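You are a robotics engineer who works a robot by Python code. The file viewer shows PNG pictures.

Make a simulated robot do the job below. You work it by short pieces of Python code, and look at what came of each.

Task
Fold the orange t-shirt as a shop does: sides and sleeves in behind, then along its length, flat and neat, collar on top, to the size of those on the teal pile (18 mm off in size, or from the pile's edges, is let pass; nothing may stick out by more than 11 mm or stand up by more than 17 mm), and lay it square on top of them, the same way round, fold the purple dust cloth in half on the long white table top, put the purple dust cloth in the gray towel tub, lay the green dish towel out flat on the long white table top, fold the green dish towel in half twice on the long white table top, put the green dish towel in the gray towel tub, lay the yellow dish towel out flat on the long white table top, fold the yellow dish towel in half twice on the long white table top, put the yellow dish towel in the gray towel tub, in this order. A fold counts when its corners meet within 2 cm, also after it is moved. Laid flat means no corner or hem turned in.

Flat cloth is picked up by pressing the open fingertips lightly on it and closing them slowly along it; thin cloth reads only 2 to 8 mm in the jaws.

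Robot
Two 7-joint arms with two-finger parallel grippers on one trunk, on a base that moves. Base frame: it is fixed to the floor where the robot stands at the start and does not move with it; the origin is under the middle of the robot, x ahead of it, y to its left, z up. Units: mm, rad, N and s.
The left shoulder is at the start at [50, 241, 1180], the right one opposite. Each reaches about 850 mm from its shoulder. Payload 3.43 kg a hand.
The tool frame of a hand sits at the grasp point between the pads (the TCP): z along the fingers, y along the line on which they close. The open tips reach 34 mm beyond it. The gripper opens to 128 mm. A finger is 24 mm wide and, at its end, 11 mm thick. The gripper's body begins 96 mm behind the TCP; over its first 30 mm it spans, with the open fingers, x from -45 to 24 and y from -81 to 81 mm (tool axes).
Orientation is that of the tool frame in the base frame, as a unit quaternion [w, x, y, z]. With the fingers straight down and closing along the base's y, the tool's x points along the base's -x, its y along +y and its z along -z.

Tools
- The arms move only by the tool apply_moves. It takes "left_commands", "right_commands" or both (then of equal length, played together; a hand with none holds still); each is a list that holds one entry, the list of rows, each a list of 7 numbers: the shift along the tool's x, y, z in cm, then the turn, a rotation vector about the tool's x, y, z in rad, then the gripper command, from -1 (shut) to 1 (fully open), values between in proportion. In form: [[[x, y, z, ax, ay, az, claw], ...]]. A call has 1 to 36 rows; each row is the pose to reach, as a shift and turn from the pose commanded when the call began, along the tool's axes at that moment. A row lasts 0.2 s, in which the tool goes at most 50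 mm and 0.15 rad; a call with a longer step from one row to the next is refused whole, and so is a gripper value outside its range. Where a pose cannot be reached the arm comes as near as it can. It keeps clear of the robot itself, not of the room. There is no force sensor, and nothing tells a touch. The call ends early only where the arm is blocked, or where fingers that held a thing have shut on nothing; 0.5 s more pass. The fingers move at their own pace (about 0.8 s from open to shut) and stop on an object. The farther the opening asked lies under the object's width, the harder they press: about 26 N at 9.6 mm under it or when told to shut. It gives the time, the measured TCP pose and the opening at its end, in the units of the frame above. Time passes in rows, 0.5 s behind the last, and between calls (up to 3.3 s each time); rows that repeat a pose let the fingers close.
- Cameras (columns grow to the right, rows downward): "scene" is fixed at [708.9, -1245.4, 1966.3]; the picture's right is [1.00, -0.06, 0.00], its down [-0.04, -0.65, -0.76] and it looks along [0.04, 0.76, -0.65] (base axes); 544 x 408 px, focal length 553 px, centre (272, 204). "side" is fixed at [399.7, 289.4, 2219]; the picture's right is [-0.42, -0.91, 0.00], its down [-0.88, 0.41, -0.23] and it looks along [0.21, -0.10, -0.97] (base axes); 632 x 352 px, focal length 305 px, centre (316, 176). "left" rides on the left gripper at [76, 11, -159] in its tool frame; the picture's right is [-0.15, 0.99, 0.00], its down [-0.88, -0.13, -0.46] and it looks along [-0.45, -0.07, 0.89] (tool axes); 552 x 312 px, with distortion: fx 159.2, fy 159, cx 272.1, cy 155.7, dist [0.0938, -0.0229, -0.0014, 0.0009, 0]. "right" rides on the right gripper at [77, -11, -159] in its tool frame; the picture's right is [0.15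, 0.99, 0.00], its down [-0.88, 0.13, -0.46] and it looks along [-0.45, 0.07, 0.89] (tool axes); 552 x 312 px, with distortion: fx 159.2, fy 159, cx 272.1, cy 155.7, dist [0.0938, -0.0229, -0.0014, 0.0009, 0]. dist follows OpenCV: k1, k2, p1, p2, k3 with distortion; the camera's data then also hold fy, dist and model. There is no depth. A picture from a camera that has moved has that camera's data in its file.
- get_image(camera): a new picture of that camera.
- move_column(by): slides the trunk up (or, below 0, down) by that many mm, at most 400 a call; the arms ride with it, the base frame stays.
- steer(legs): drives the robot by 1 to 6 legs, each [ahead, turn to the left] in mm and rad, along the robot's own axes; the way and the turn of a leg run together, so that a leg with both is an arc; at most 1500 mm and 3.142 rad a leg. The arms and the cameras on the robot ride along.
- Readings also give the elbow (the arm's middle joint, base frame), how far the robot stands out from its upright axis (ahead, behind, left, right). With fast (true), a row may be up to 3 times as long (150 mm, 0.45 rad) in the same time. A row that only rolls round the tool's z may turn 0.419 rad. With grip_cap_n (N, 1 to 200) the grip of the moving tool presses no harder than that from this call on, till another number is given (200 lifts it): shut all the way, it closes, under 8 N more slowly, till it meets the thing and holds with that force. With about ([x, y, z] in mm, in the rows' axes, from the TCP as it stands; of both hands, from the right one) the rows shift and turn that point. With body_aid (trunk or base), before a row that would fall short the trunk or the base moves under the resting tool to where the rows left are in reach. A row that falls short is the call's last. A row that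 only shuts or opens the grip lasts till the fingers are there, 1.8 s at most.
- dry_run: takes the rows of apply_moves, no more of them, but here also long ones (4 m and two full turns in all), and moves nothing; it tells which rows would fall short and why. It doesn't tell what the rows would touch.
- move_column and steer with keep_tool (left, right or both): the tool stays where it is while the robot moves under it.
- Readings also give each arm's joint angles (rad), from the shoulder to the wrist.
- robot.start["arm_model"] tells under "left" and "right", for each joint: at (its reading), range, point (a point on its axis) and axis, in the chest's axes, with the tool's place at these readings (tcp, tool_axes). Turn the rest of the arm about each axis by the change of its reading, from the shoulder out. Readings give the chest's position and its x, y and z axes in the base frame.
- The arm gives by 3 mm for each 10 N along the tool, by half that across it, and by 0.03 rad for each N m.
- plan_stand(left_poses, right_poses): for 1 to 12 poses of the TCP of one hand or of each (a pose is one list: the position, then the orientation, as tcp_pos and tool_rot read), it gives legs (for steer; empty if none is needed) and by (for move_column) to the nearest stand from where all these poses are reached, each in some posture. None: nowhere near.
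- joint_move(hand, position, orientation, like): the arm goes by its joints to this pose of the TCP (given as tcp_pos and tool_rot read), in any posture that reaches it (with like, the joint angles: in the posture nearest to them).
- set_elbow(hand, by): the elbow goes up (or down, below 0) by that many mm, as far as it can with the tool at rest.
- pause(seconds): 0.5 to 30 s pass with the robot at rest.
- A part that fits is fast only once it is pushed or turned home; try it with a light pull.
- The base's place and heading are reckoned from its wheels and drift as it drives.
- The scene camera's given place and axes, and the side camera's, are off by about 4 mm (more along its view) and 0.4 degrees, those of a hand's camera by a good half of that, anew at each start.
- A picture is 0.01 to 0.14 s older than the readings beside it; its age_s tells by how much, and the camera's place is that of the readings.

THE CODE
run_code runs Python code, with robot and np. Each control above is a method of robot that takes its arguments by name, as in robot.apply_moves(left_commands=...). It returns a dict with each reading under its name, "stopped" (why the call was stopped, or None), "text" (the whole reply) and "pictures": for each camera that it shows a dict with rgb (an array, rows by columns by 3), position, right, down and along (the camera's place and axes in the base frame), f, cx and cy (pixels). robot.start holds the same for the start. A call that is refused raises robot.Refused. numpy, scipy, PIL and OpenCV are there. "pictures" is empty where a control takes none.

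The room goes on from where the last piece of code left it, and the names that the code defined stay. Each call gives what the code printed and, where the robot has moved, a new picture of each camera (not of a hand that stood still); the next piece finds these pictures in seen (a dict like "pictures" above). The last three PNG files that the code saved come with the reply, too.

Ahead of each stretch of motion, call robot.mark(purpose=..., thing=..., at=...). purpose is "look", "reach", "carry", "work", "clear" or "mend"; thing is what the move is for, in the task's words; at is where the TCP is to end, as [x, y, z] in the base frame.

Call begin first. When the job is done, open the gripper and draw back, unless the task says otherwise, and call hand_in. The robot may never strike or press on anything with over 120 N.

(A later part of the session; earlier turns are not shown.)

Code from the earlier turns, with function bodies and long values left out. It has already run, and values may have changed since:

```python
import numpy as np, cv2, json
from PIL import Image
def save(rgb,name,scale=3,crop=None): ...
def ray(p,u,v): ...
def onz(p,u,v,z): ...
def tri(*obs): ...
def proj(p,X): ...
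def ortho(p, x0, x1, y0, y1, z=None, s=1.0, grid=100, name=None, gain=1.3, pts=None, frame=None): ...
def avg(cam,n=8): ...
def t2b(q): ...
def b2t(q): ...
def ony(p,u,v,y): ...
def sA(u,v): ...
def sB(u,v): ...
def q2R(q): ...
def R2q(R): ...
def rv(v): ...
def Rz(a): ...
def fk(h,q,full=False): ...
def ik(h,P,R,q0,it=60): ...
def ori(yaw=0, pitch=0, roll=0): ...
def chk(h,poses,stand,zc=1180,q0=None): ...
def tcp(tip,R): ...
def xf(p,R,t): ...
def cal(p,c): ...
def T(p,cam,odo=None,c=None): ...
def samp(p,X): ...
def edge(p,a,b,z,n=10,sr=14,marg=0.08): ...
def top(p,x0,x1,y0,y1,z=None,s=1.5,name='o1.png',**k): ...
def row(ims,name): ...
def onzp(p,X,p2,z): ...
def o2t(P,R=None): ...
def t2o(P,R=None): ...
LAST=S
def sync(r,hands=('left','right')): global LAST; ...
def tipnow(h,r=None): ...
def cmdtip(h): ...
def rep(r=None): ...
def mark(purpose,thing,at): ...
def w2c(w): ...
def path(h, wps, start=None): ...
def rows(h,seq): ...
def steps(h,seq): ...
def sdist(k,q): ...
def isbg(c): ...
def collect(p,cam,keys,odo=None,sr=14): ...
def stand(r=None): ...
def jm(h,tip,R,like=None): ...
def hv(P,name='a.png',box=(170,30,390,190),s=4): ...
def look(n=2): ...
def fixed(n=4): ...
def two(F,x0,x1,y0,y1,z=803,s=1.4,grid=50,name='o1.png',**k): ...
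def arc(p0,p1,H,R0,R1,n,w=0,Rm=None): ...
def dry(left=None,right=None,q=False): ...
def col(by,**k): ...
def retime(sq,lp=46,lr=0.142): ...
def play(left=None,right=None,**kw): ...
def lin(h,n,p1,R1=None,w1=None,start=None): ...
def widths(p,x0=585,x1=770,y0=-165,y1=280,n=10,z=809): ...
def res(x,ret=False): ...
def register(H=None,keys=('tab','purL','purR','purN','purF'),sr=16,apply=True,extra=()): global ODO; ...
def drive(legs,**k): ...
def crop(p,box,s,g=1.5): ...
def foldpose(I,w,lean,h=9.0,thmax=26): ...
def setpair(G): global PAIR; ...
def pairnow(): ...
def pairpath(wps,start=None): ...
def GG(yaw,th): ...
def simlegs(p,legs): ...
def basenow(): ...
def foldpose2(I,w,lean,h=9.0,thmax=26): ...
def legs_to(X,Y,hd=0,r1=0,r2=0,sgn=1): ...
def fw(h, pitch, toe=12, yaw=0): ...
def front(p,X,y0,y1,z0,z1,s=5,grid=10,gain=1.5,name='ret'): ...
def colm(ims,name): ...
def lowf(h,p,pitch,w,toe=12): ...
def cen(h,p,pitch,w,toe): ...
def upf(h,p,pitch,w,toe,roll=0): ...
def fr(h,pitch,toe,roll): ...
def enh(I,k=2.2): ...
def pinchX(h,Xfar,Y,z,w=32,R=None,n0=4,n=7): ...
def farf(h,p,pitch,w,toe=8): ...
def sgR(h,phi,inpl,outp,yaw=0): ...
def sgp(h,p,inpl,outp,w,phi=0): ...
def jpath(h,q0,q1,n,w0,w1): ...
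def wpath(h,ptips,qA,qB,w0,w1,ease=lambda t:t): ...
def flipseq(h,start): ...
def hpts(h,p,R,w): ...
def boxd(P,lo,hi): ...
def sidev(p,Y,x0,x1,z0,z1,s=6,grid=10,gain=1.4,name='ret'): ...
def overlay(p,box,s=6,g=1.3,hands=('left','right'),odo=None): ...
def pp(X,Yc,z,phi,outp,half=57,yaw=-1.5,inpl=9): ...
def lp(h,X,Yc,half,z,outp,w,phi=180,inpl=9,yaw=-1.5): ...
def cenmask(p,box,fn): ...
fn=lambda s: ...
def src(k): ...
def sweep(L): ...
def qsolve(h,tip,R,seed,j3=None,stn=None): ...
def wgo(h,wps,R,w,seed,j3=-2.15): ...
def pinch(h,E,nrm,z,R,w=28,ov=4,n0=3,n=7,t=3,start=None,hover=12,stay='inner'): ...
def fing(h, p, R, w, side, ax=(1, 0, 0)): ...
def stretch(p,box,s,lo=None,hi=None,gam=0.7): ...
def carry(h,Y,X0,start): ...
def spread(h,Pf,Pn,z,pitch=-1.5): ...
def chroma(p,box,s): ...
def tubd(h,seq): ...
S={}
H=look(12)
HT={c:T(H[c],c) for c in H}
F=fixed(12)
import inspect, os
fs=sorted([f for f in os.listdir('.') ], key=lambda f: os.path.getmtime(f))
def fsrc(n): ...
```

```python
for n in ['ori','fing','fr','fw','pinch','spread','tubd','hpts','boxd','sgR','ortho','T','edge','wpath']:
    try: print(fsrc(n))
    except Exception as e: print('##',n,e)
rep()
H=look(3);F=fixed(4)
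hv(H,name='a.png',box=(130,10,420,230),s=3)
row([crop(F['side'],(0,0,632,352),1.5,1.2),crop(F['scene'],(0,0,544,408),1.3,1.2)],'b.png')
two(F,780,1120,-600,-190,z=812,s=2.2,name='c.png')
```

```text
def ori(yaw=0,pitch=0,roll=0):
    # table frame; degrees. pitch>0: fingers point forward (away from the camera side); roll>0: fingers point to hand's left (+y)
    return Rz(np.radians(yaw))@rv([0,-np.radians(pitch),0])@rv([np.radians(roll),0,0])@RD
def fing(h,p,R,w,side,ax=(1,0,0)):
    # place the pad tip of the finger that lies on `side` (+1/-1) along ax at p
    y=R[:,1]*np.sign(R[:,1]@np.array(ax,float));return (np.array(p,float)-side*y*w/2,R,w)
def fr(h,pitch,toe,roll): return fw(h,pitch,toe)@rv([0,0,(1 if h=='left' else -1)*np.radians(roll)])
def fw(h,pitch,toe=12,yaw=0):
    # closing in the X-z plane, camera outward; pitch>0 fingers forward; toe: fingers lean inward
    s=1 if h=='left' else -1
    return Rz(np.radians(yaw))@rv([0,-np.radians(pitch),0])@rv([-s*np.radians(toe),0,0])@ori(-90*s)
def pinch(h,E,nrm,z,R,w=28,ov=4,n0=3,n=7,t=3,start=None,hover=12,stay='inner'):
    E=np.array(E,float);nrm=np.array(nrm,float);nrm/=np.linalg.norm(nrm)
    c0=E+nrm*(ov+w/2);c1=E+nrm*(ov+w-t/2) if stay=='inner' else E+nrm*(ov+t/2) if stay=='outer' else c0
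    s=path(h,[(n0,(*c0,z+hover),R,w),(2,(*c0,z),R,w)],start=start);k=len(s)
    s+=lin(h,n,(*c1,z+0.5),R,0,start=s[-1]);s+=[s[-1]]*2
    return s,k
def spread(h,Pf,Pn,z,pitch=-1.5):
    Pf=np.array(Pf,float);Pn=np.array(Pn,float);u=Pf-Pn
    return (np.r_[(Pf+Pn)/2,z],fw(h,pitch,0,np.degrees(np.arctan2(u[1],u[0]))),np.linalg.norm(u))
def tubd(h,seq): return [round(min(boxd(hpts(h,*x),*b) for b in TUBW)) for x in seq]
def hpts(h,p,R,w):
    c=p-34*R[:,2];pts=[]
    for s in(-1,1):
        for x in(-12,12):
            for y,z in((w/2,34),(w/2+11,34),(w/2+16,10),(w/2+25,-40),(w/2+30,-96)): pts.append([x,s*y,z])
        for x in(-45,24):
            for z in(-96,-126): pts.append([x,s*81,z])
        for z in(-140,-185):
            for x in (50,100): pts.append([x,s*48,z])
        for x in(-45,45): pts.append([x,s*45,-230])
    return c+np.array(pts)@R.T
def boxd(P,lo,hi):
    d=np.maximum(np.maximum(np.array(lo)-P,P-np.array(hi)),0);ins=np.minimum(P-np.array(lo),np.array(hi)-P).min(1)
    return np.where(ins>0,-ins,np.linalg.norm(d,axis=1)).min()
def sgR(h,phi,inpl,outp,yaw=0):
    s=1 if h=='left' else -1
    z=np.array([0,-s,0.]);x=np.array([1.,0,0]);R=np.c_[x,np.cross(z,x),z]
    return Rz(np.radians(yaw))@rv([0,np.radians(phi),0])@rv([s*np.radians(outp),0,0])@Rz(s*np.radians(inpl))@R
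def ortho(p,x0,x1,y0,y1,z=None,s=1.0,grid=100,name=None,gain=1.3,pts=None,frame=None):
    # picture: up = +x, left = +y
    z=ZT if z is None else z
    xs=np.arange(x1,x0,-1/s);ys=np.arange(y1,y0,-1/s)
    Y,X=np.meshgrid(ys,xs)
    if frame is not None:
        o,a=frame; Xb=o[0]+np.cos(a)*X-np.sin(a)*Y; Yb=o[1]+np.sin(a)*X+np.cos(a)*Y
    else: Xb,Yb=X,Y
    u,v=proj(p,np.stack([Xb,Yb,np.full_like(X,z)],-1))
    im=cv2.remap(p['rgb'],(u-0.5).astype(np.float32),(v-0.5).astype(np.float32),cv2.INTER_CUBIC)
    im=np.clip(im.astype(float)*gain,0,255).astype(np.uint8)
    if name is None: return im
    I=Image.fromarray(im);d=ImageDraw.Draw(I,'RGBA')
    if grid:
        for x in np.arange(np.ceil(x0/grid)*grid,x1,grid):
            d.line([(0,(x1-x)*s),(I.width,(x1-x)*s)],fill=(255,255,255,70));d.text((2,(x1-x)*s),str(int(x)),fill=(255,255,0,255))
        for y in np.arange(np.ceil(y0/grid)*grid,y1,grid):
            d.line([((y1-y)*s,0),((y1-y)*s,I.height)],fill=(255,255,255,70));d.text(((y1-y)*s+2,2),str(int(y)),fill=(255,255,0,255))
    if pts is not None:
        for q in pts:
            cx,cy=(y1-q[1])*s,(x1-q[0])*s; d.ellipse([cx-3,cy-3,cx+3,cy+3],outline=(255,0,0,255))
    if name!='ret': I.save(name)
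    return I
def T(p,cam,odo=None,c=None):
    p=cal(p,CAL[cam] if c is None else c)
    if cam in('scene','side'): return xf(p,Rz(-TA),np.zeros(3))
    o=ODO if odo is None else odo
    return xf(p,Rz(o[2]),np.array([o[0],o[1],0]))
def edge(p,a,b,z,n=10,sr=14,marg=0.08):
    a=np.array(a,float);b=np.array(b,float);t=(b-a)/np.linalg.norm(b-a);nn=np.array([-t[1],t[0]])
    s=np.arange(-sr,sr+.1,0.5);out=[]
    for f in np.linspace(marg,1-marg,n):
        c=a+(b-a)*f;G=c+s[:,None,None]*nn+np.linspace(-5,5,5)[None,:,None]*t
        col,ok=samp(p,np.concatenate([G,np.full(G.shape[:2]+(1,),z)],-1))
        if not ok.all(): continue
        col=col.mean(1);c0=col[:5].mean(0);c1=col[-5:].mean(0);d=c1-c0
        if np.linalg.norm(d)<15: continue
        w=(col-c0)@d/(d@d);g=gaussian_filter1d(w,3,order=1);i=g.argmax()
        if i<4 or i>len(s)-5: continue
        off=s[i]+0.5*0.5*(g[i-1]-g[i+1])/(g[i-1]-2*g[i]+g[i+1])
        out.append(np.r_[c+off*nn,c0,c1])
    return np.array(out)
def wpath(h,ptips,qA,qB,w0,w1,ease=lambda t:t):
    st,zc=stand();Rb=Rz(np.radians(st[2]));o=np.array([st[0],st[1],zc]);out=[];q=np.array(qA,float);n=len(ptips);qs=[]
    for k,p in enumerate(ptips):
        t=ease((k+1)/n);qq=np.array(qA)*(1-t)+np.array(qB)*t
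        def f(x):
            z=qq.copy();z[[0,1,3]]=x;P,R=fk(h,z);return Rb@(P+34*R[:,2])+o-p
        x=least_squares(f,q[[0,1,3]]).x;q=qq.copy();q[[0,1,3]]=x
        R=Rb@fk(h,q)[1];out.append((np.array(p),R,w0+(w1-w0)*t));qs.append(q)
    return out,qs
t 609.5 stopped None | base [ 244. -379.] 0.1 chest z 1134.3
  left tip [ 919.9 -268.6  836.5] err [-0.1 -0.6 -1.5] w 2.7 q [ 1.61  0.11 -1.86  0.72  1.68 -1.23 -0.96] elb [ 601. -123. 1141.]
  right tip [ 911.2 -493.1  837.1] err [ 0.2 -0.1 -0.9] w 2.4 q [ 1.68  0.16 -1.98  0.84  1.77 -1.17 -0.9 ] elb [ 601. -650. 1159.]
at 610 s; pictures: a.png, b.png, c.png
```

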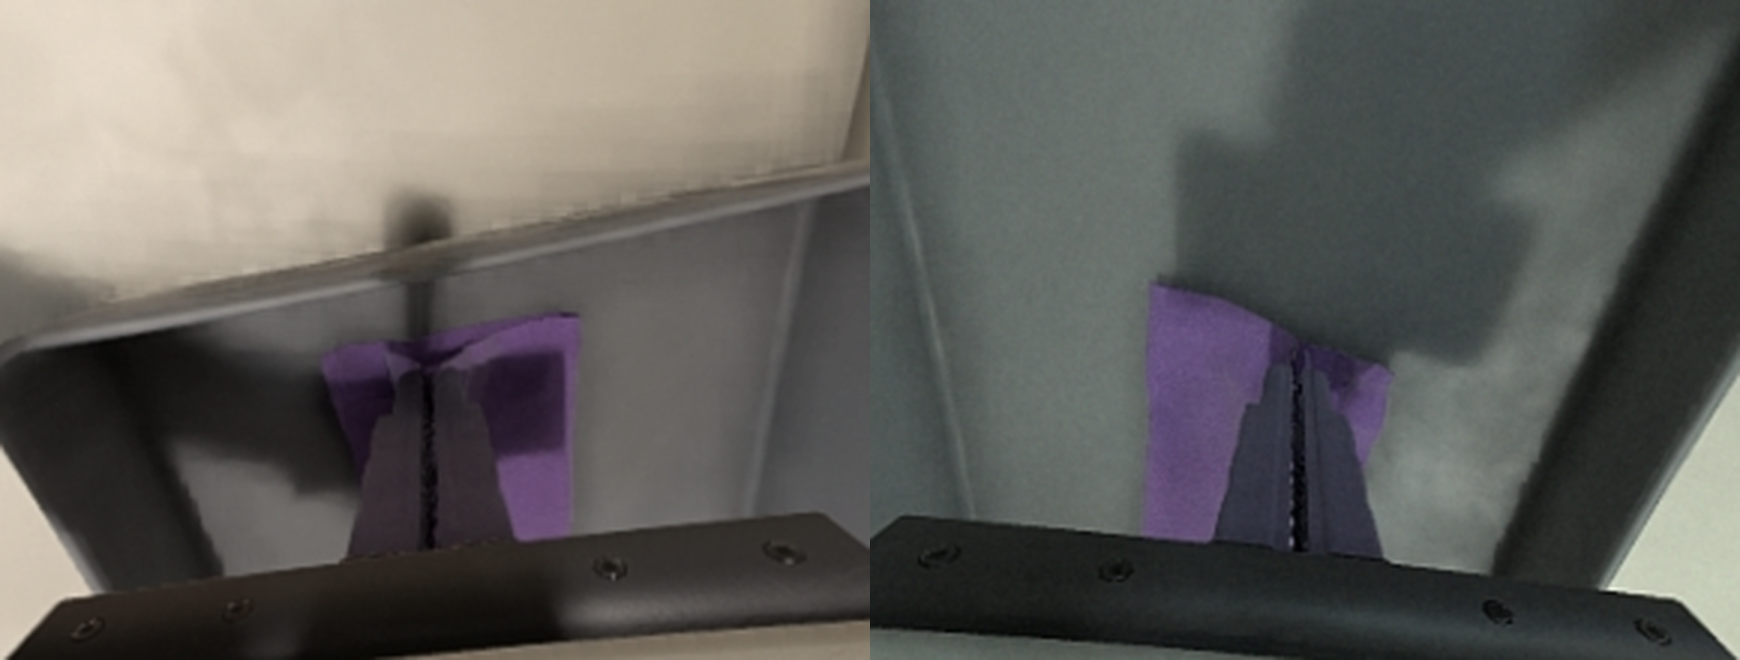

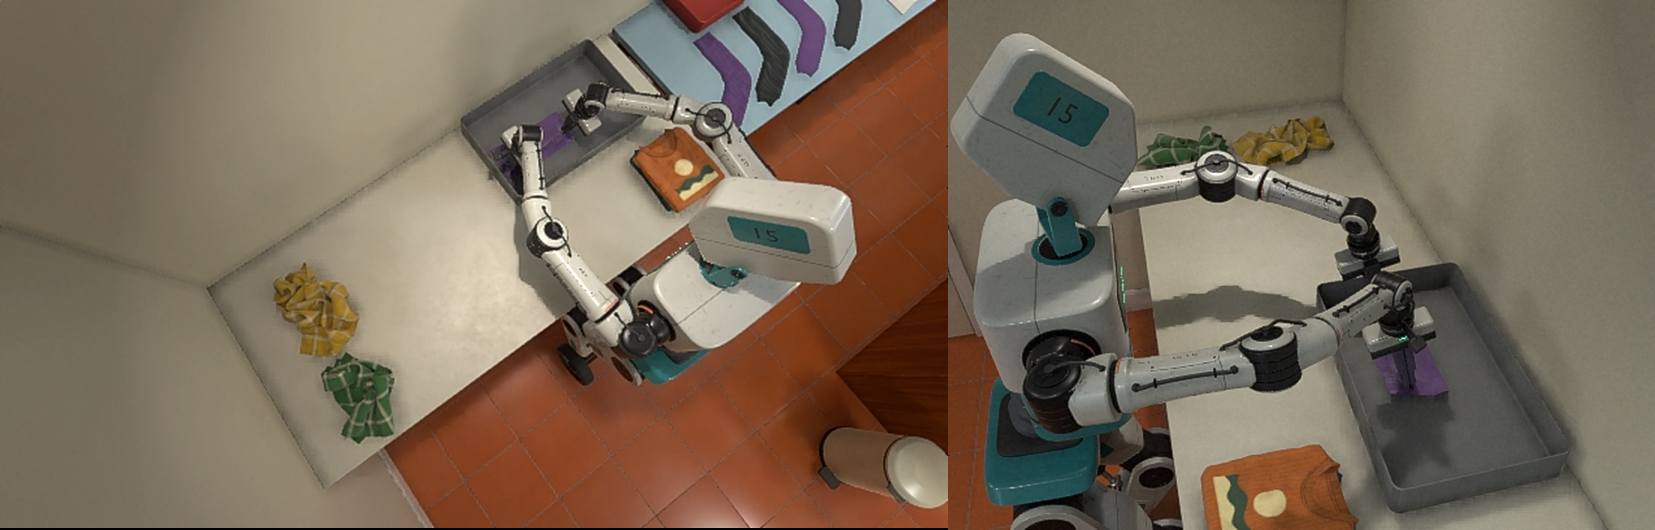

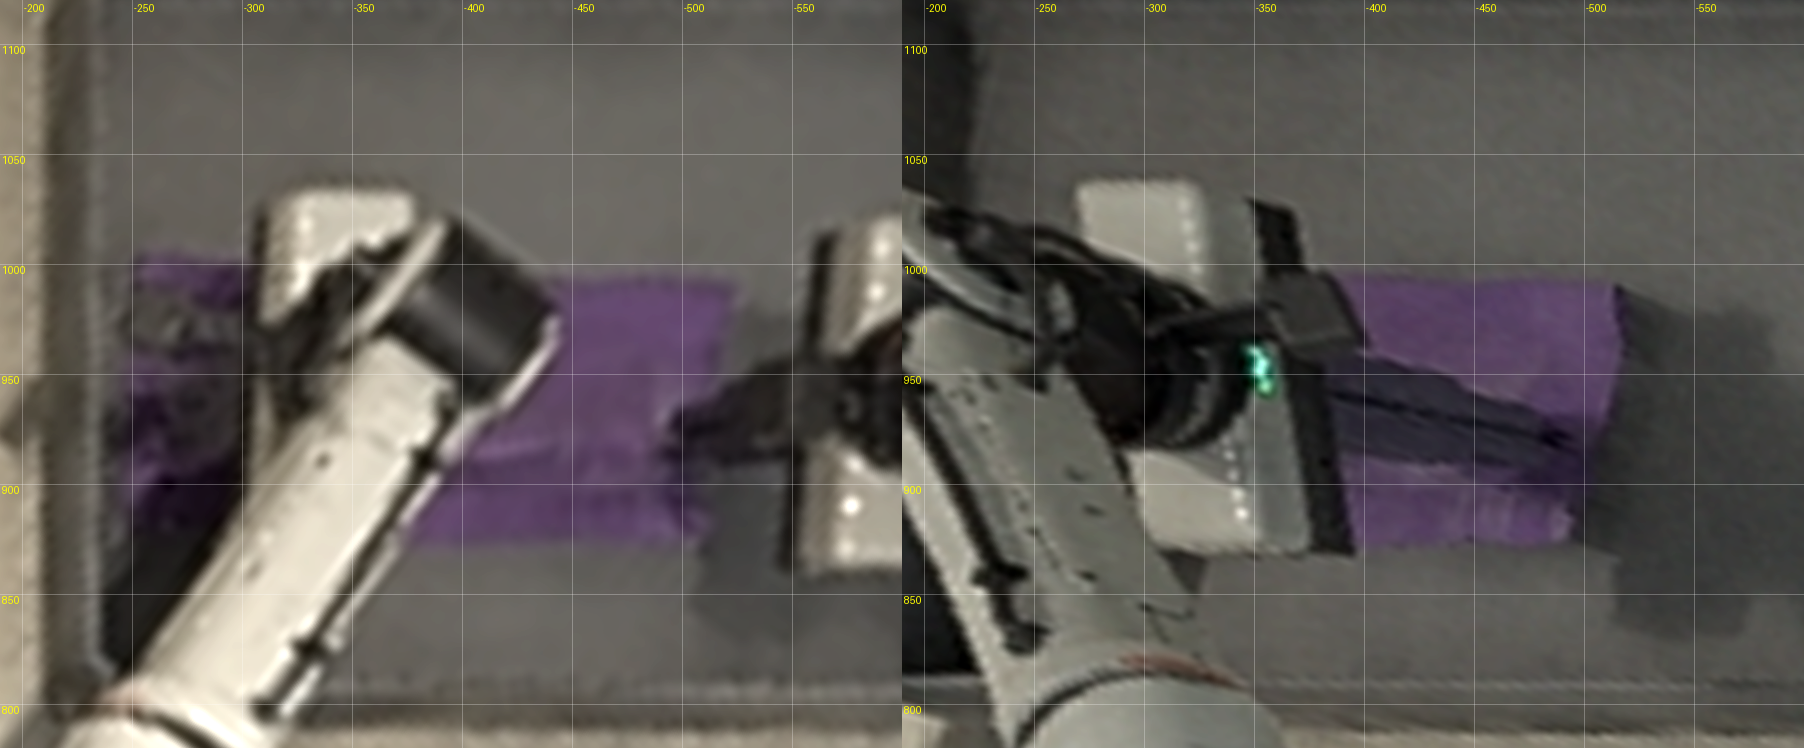

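```python
sq={}
for h in ('left','right'):
    p,R=cmdtip(h);Fp=p+np.array([1.5,0,0])
    e=fing(h,Fp+[0,0,3],R,60,+1)
    sq[h]=[(p,R,60),((p+e[0])/2,R,60),e,e,e]
    print(h,e[0].round(1),tubd(h,sq[h]))
mark('clear','purple dust cloth',sq['left'][-1][0]+[0,0,34])
r=play(sq['left'],sq['right'])
H=look(3);F=fixed(4)
hv(H,name='a.png',box=(190,60,360,200),s=5)
two(F,820,1040,-560,-210,z=812,s=2.6,name='c.png')
```

```text
left [ 892.3 -268.   834.3] [36, 36, 28, 28, 28]
right [ 883.3 -493.   834.3] [47, 33, 21, 21, 21]
t 611.6 stopped None | base [ 244. -379.] 0.1 chest z 1135.2
  left tip [ 892.4 -268.3  832.6] err [ 0.1 -0.3 -1.6] w 60.1 q [ 1.66  0.21 -1.93  0.97  1.68 -1.18 -0.81] elb [ 597.  -92. 1157.]
  right tip [ 883.6 -493.3  833.4] err [ 0.3 -0.3 -0.9] w 60.4 q [ 1.73  0.24 -2.04  1.06  1.76 -1.12 -0.77] elb [ 596. -675. 1175.]
at 612 s; pictures: scene, right, left, side, a.png, c.png
```

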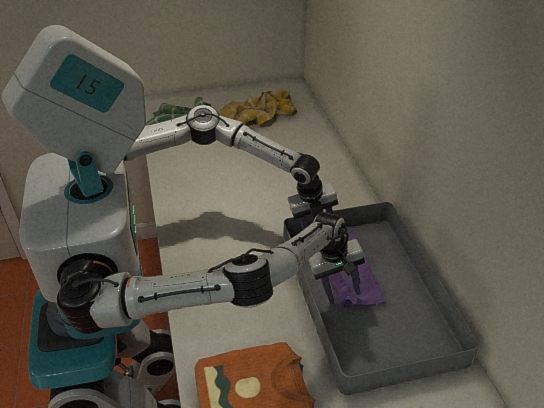

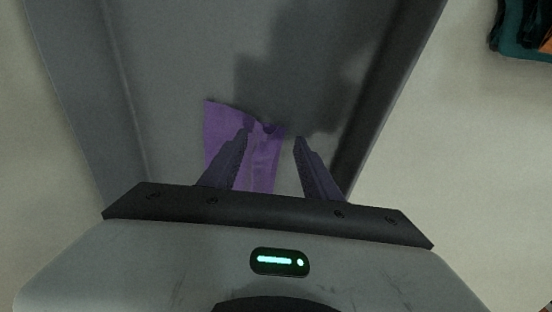

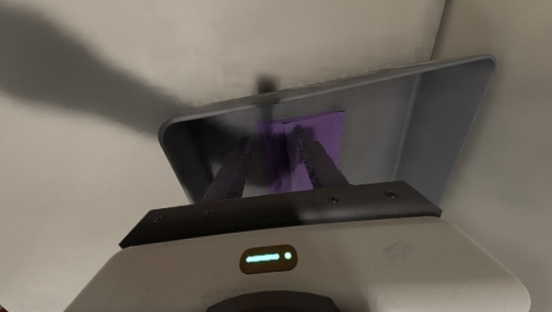

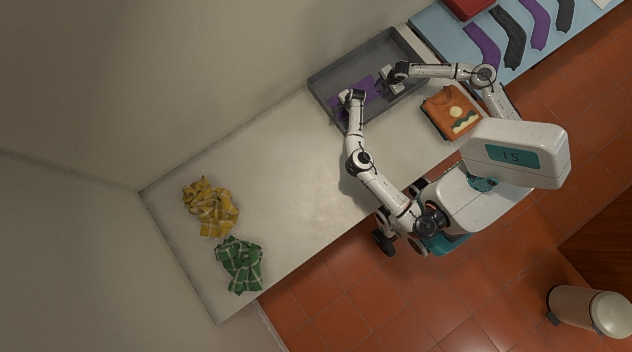

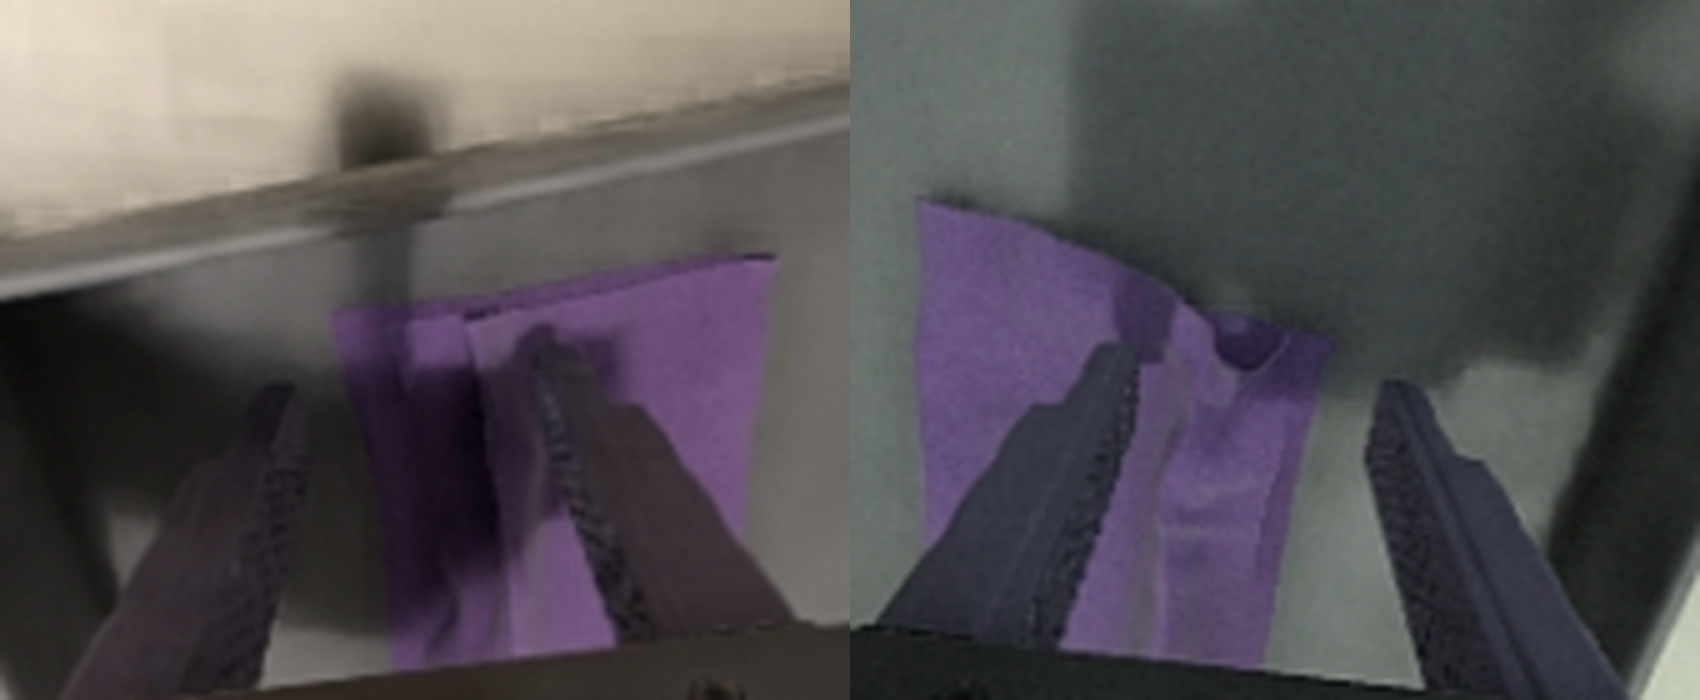

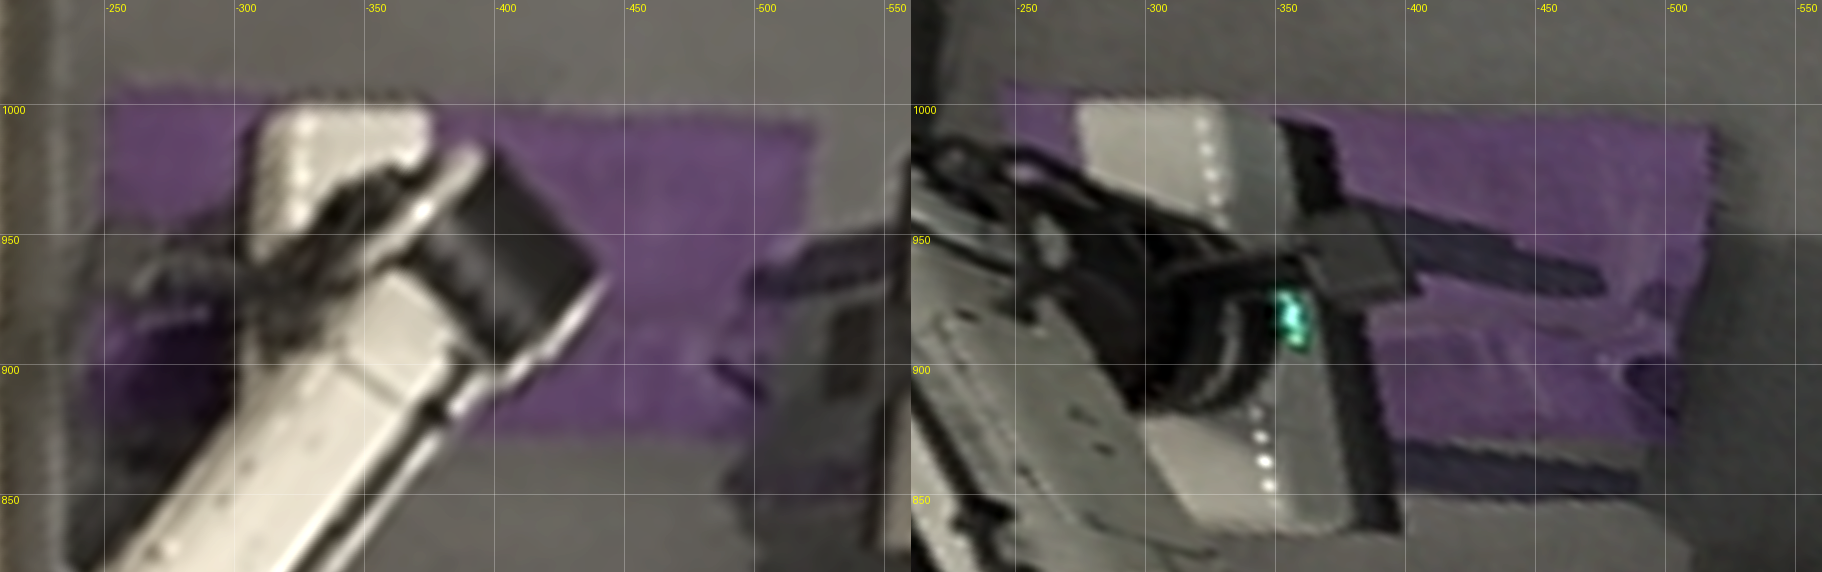

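```python
H=look(8)
HT={h:T(H[h],h) for h in H}
row([stretch(H['left'],(245,105,315,185),11,0,150),stretch(H['right'],(235,105,305,185),11,0,150)],'a.png')
row([top(HT['left'],850,960,-330,-230,z=810,s=7,name='ret',grid=10,gain=2.0),top(HT['right'],850,960,-540,-440,z=810,s=7,name='ret',grid=10,gain=2.0)],'b.png')
```

```text
at 612 s; pictures: a.png, b.png
```

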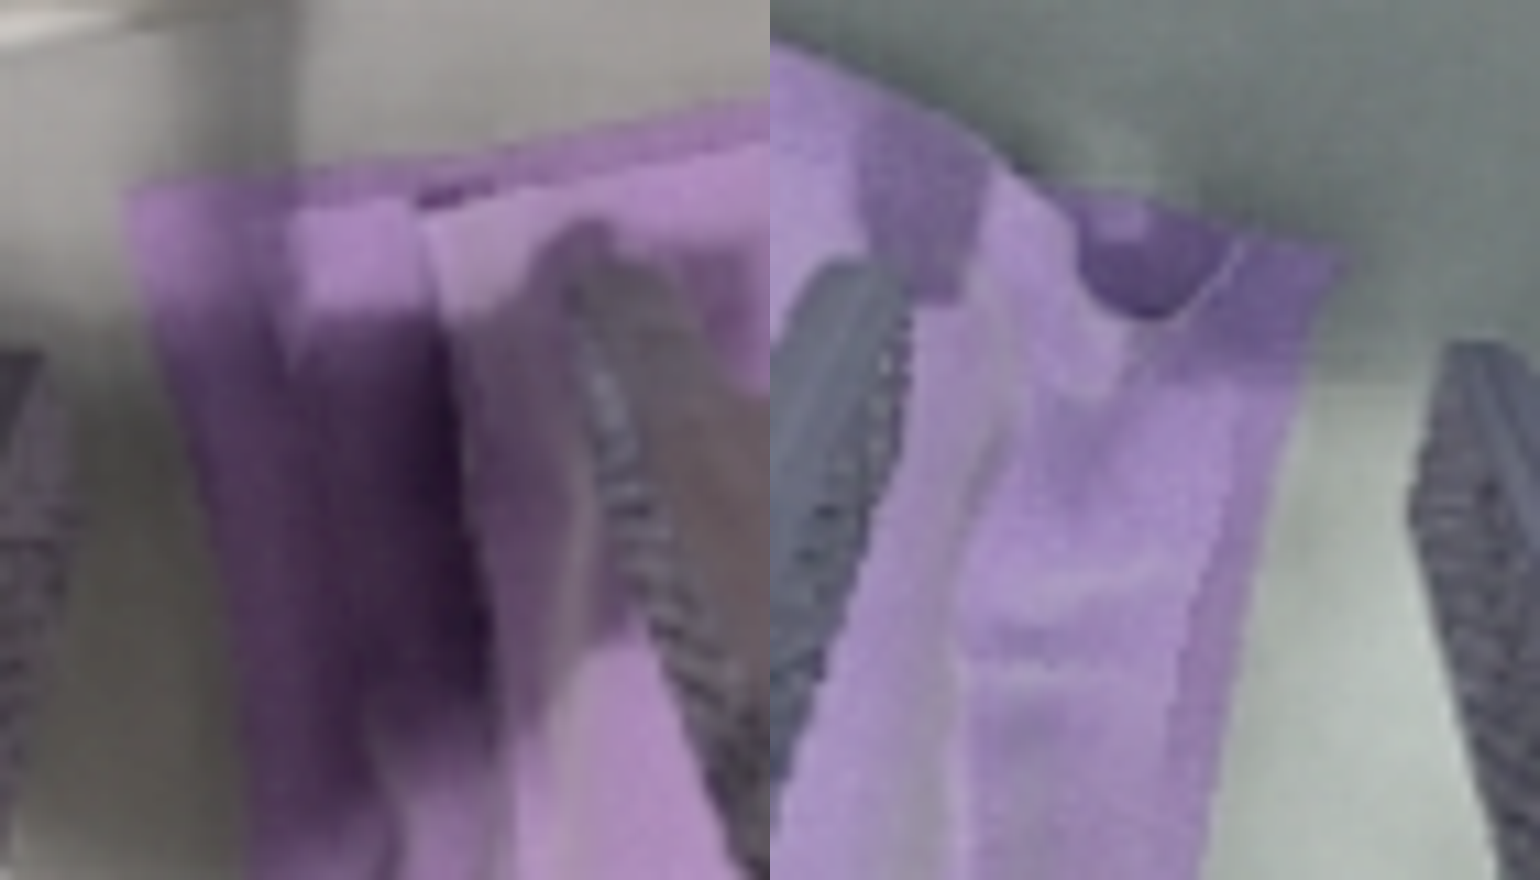

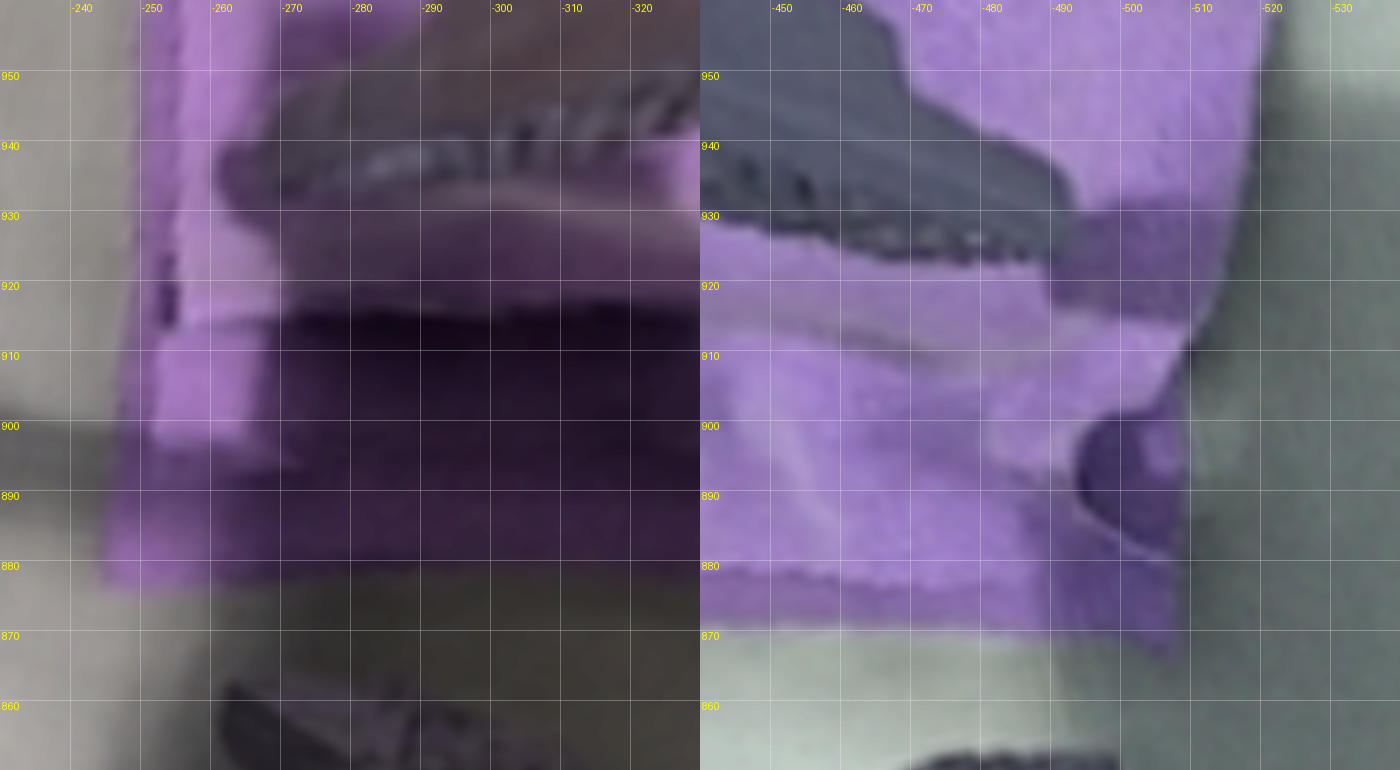

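```python
Hl=avg('left',24);Hr=avg('right',12)
def enh(p,box,s,sig=6):
    a=p['rgb'][box[1]:box[3],box[0]:box[2]].astype(float)+4
    a=cv2.resize(a,None,fx=s,fy=s,interpolation=cv2.INTER_CUBIC);l=np.log(np.clip(a.mean(2),1,None))
    hp=l-cv2.GaussianBlur(l,(0,0),sig*s/3)
    return Image.fromarray(np.clip(128+hp*900,0,255).astype(np.uint8)).convert('RGB')
row([stretch(Hl,(250,110,300,195),11,5,70),enh(Hl,(250,110,300,195),11),stretch(Hl,(250,110,300,195),11,30,130)],'a.png')
Fs=fixed(10)
row([top(Fs['side'],850,960,-330,-230,z=810,s=7,name='ret',grid=10,gain=2.4),top(T(Hr,'right'),850,960,-430,-330,z=810,s=7,name='ret',grid=10,gain=2.0)],'b.png')
```

```text
at 612 s; pictures: a.png, b.png
```

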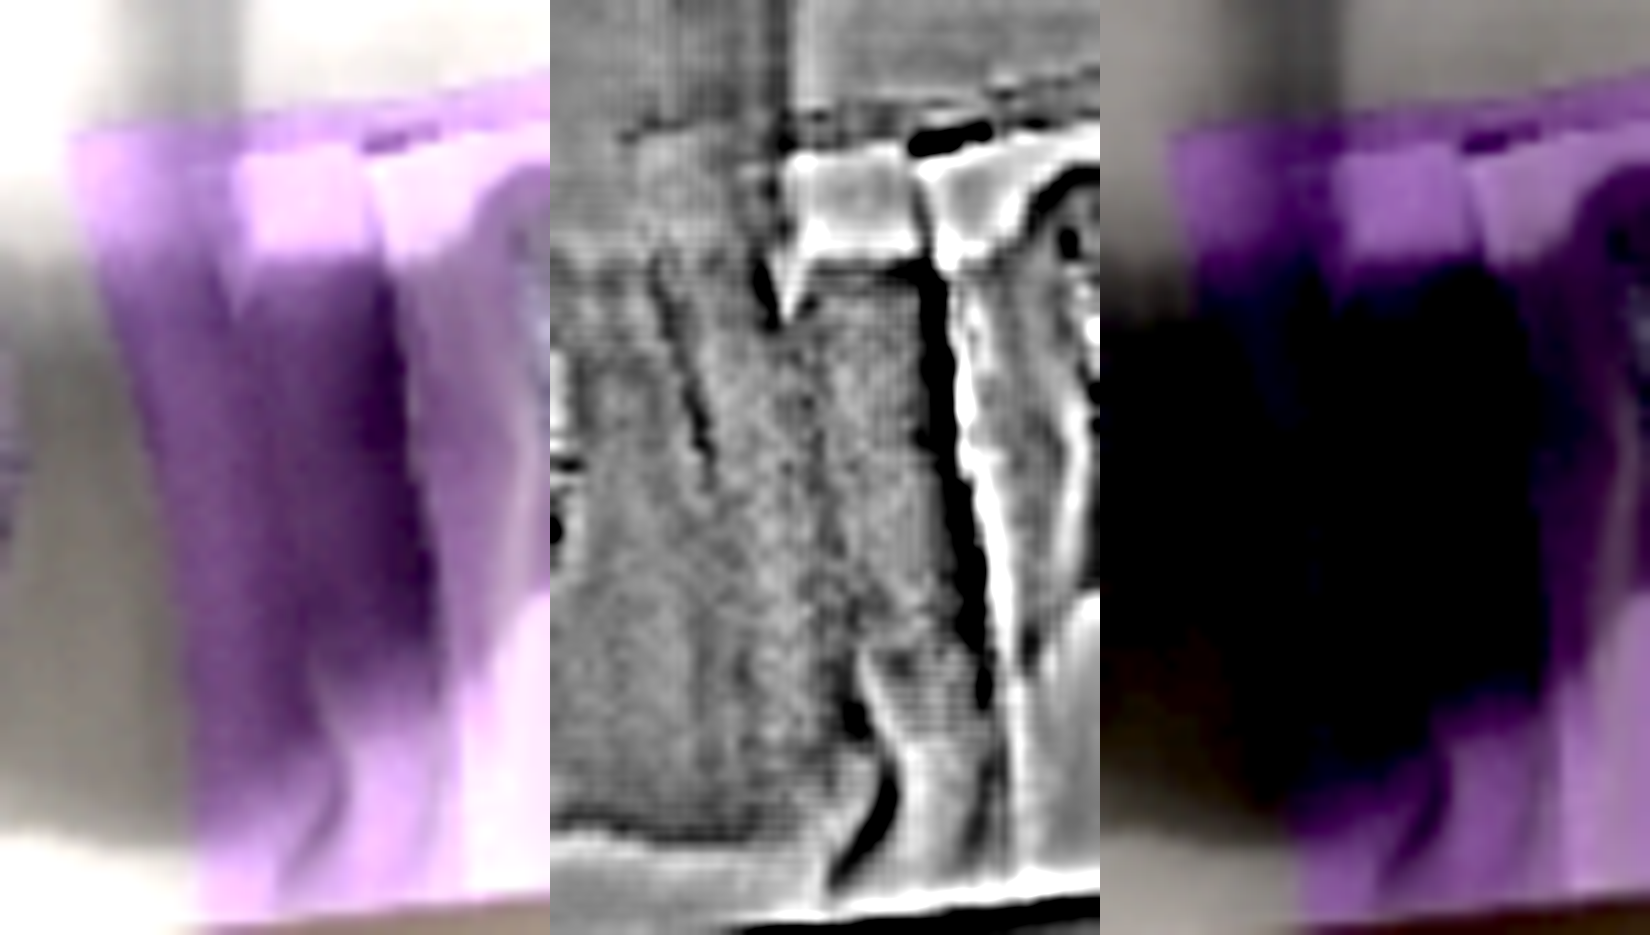

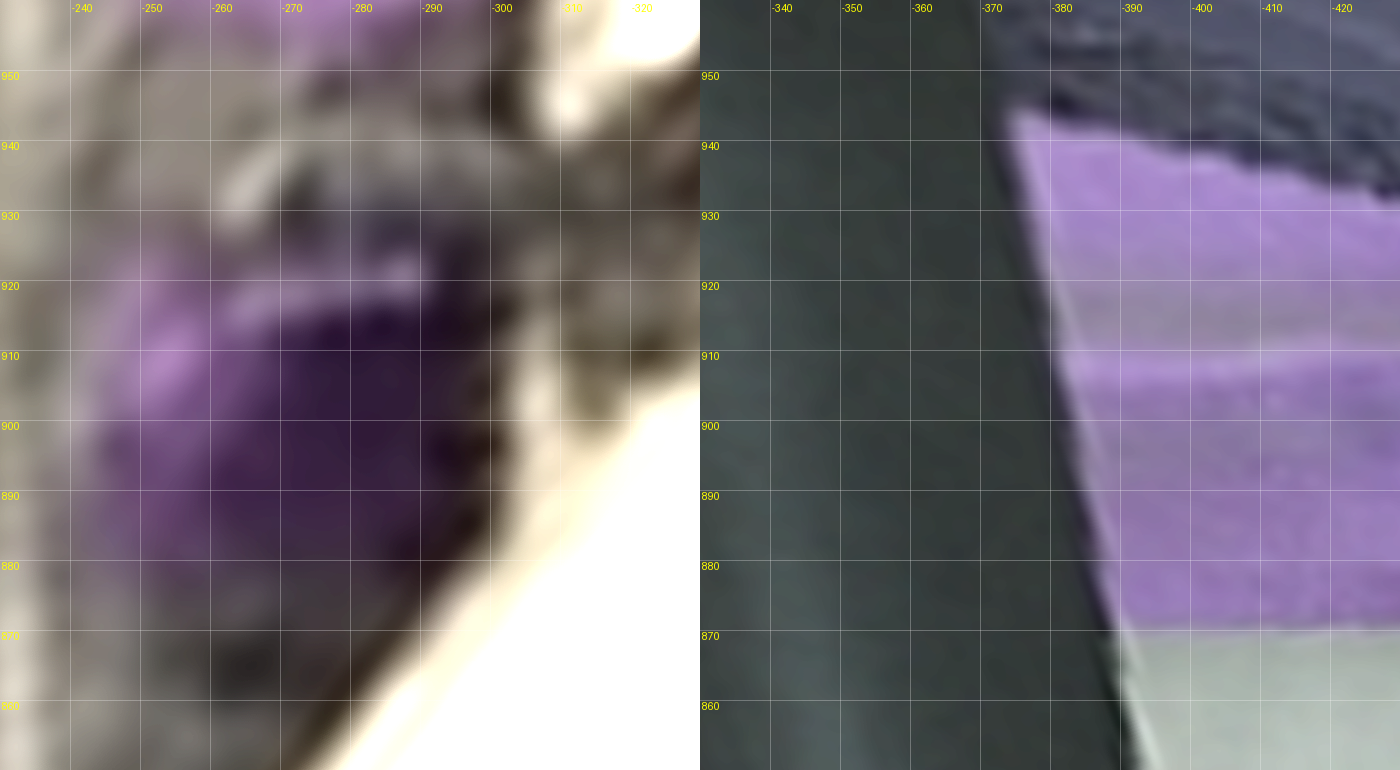

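```python
i=199
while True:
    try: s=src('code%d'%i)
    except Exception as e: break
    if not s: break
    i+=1
print('last',i-1)
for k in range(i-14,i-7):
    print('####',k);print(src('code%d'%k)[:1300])
```

```text
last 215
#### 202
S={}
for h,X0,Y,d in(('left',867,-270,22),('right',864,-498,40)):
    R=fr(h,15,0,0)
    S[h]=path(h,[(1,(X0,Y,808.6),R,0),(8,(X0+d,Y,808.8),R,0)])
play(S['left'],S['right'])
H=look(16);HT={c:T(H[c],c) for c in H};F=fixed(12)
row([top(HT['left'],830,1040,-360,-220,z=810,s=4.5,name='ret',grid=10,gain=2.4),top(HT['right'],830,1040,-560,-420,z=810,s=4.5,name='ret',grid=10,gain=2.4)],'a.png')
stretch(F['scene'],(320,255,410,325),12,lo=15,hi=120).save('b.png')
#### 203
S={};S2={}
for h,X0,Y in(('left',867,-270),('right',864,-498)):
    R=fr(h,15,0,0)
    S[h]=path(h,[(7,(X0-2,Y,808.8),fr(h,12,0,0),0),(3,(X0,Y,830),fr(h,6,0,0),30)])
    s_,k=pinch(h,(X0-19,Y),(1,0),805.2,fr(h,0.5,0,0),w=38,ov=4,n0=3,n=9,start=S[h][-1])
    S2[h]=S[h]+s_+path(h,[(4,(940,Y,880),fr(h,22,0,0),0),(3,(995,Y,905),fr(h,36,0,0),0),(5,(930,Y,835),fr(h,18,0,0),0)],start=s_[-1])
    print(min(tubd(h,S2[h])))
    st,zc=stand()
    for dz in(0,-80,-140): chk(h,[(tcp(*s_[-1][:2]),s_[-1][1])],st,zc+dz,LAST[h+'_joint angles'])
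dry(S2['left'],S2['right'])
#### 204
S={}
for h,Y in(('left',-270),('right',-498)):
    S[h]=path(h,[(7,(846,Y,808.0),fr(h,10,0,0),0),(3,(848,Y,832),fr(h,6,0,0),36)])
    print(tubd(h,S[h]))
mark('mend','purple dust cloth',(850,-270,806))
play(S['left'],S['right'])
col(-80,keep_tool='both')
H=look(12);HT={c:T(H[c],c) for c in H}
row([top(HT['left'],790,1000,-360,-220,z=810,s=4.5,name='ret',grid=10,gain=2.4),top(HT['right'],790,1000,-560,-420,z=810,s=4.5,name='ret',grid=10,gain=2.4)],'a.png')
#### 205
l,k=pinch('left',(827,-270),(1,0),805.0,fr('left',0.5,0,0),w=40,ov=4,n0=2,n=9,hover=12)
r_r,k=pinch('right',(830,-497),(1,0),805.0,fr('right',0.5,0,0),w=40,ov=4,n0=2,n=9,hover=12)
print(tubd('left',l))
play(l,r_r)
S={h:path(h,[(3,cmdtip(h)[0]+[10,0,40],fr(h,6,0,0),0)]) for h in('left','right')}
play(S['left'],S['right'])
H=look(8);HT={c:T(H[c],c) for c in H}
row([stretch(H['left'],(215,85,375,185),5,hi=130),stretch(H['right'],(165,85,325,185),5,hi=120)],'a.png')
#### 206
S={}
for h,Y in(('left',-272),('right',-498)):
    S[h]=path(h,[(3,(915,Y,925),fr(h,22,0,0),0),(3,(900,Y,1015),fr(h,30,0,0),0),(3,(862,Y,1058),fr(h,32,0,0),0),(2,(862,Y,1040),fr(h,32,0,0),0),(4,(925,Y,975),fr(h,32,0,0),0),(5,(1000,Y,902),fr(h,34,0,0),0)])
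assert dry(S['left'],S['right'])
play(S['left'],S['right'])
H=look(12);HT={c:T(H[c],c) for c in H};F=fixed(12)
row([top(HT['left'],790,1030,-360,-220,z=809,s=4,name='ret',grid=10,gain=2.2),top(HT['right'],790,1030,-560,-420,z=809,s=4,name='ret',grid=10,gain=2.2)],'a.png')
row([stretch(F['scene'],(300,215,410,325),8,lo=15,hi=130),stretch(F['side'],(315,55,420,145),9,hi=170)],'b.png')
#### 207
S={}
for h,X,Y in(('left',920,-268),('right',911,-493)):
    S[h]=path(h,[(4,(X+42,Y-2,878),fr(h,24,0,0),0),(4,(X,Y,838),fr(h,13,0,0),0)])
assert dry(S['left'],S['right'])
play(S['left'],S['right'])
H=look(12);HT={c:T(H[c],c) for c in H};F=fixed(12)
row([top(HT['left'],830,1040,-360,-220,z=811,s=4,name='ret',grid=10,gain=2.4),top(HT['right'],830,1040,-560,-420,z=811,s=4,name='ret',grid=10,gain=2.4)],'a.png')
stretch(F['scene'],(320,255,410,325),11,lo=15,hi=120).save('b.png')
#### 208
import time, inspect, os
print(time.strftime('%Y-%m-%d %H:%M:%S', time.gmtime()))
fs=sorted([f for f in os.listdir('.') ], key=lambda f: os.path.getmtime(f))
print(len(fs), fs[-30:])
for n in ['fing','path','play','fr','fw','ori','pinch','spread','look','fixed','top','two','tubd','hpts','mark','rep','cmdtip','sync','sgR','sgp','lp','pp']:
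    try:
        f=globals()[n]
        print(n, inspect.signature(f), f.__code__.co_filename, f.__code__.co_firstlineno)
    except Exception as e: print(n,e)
at 612 s; pictures: none, as the robot has not moved
```

```python
h='left'
Rr=fr(h,3.5,0,0)
a=fing(h,(881,-266,822),Rr,18,-1)
print(a[0])
st,zc=stand()
for pit in(1,3.5,6):
    chk(h,[(tcp((890,-266,806),fr(h,pit,0,0)),fr(h,pit,0,0))],st,zc,LAST[h+'_joint angles'])
l=path(h,[(4,*a),(2,*fing(h,(881,-266,806.5),Rr,18,-1))])
dry(l);print(tubd(h,l))
```

```text
[ 889.983 -266.     822.549]
left [ 889. -266.  840.] err 0.4 0.0 q [ 1.51 -0.09 -1.84  0.27  1.8  -1.42 -1.23] elb [ 598. -184. 1110.]
left [ 888. -266.  840.] err 0.0 0.0 q [ 1.55  0.03 -1.89  0.53  1.81 -1.34 -1.09] elb [ 602. -147. 1123.]
left [ 886. -266.  840.] err 0.0 0.0 q [ 1.57  0.1  -1.9   0.69  1.77 -1.28 -1.  ] elb [ 602. -126. 1130.]
left steps (np.float64(8.9), 0.057) every row is in reach
[35, 35, 34, 34, 34, 34]
at 612 s; pictures: scene, side
```

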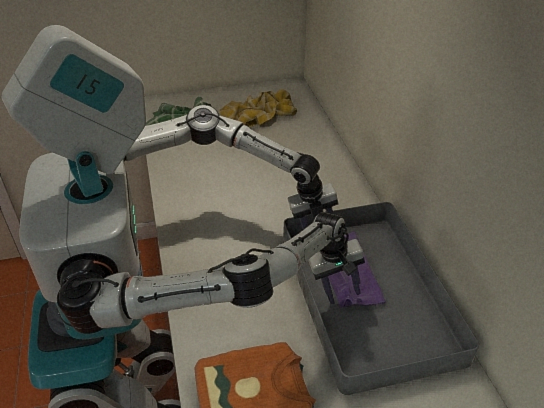

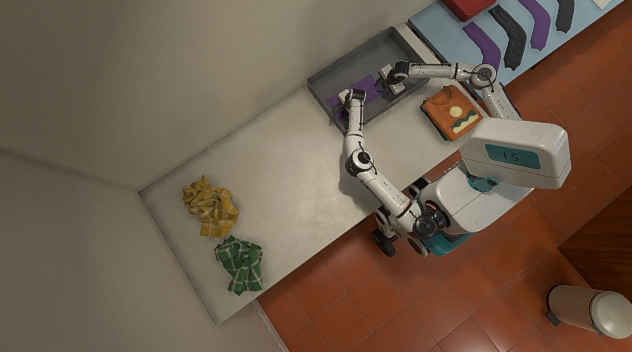

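```python
h='left'
l=path(h,[(4,*fing(h,(881,-265,824),Rr,17,-1)),(2,*fing(h,(881,-265,807.4),Rr,17,-1))])
rr=path('right',[(6,(885,-496,885),fr('right',16,0,0),60)])
print(tubd('right',rr))
mark('mend','purple dust cloth',(888,-265,841))
r=play(l,rr)
H=look(12);HT={h:T(H[h],h) for h in H}
row([stretch(H['left'],(245,105,315,185),10,5,110),stretch(H['right'],(235,105,305,185),10,0,150)],'a.png')
row([top(HT['left'],850,960,-330,-230,z=808,s=7,name='ret',grid=10,gain=2.5),top(HT['right'],850,960,-540,-440,z=808,s=7,name='ret',grid=10,gain=2.0)],'b.png')
```

```text
[23, 30, 37, 37, 39, 40]
t 613.2 stopped None | base [ 244. -379.] 0.1 chest z 1135.3
  left tip [ 889.2 -265.3  807.9] err [-0.3 -0.3 -0.1] w 16.6 q [ 1.55  0.03 -1.86  0.52  1.78 -1.36 -1.09] elb [ 601. -147. 1122.]
  right tip [ 884.6 -496.3  884.2] err [-0.4 -0.3 -0.8] w 60.4 q [ 1.82  0.28 -2.    1.15  1.73 -1.16 -0.73] elb [ 588. -689. 1202.]
at 613 s; pictures: scene, right, left, side, a.png, b.png
```

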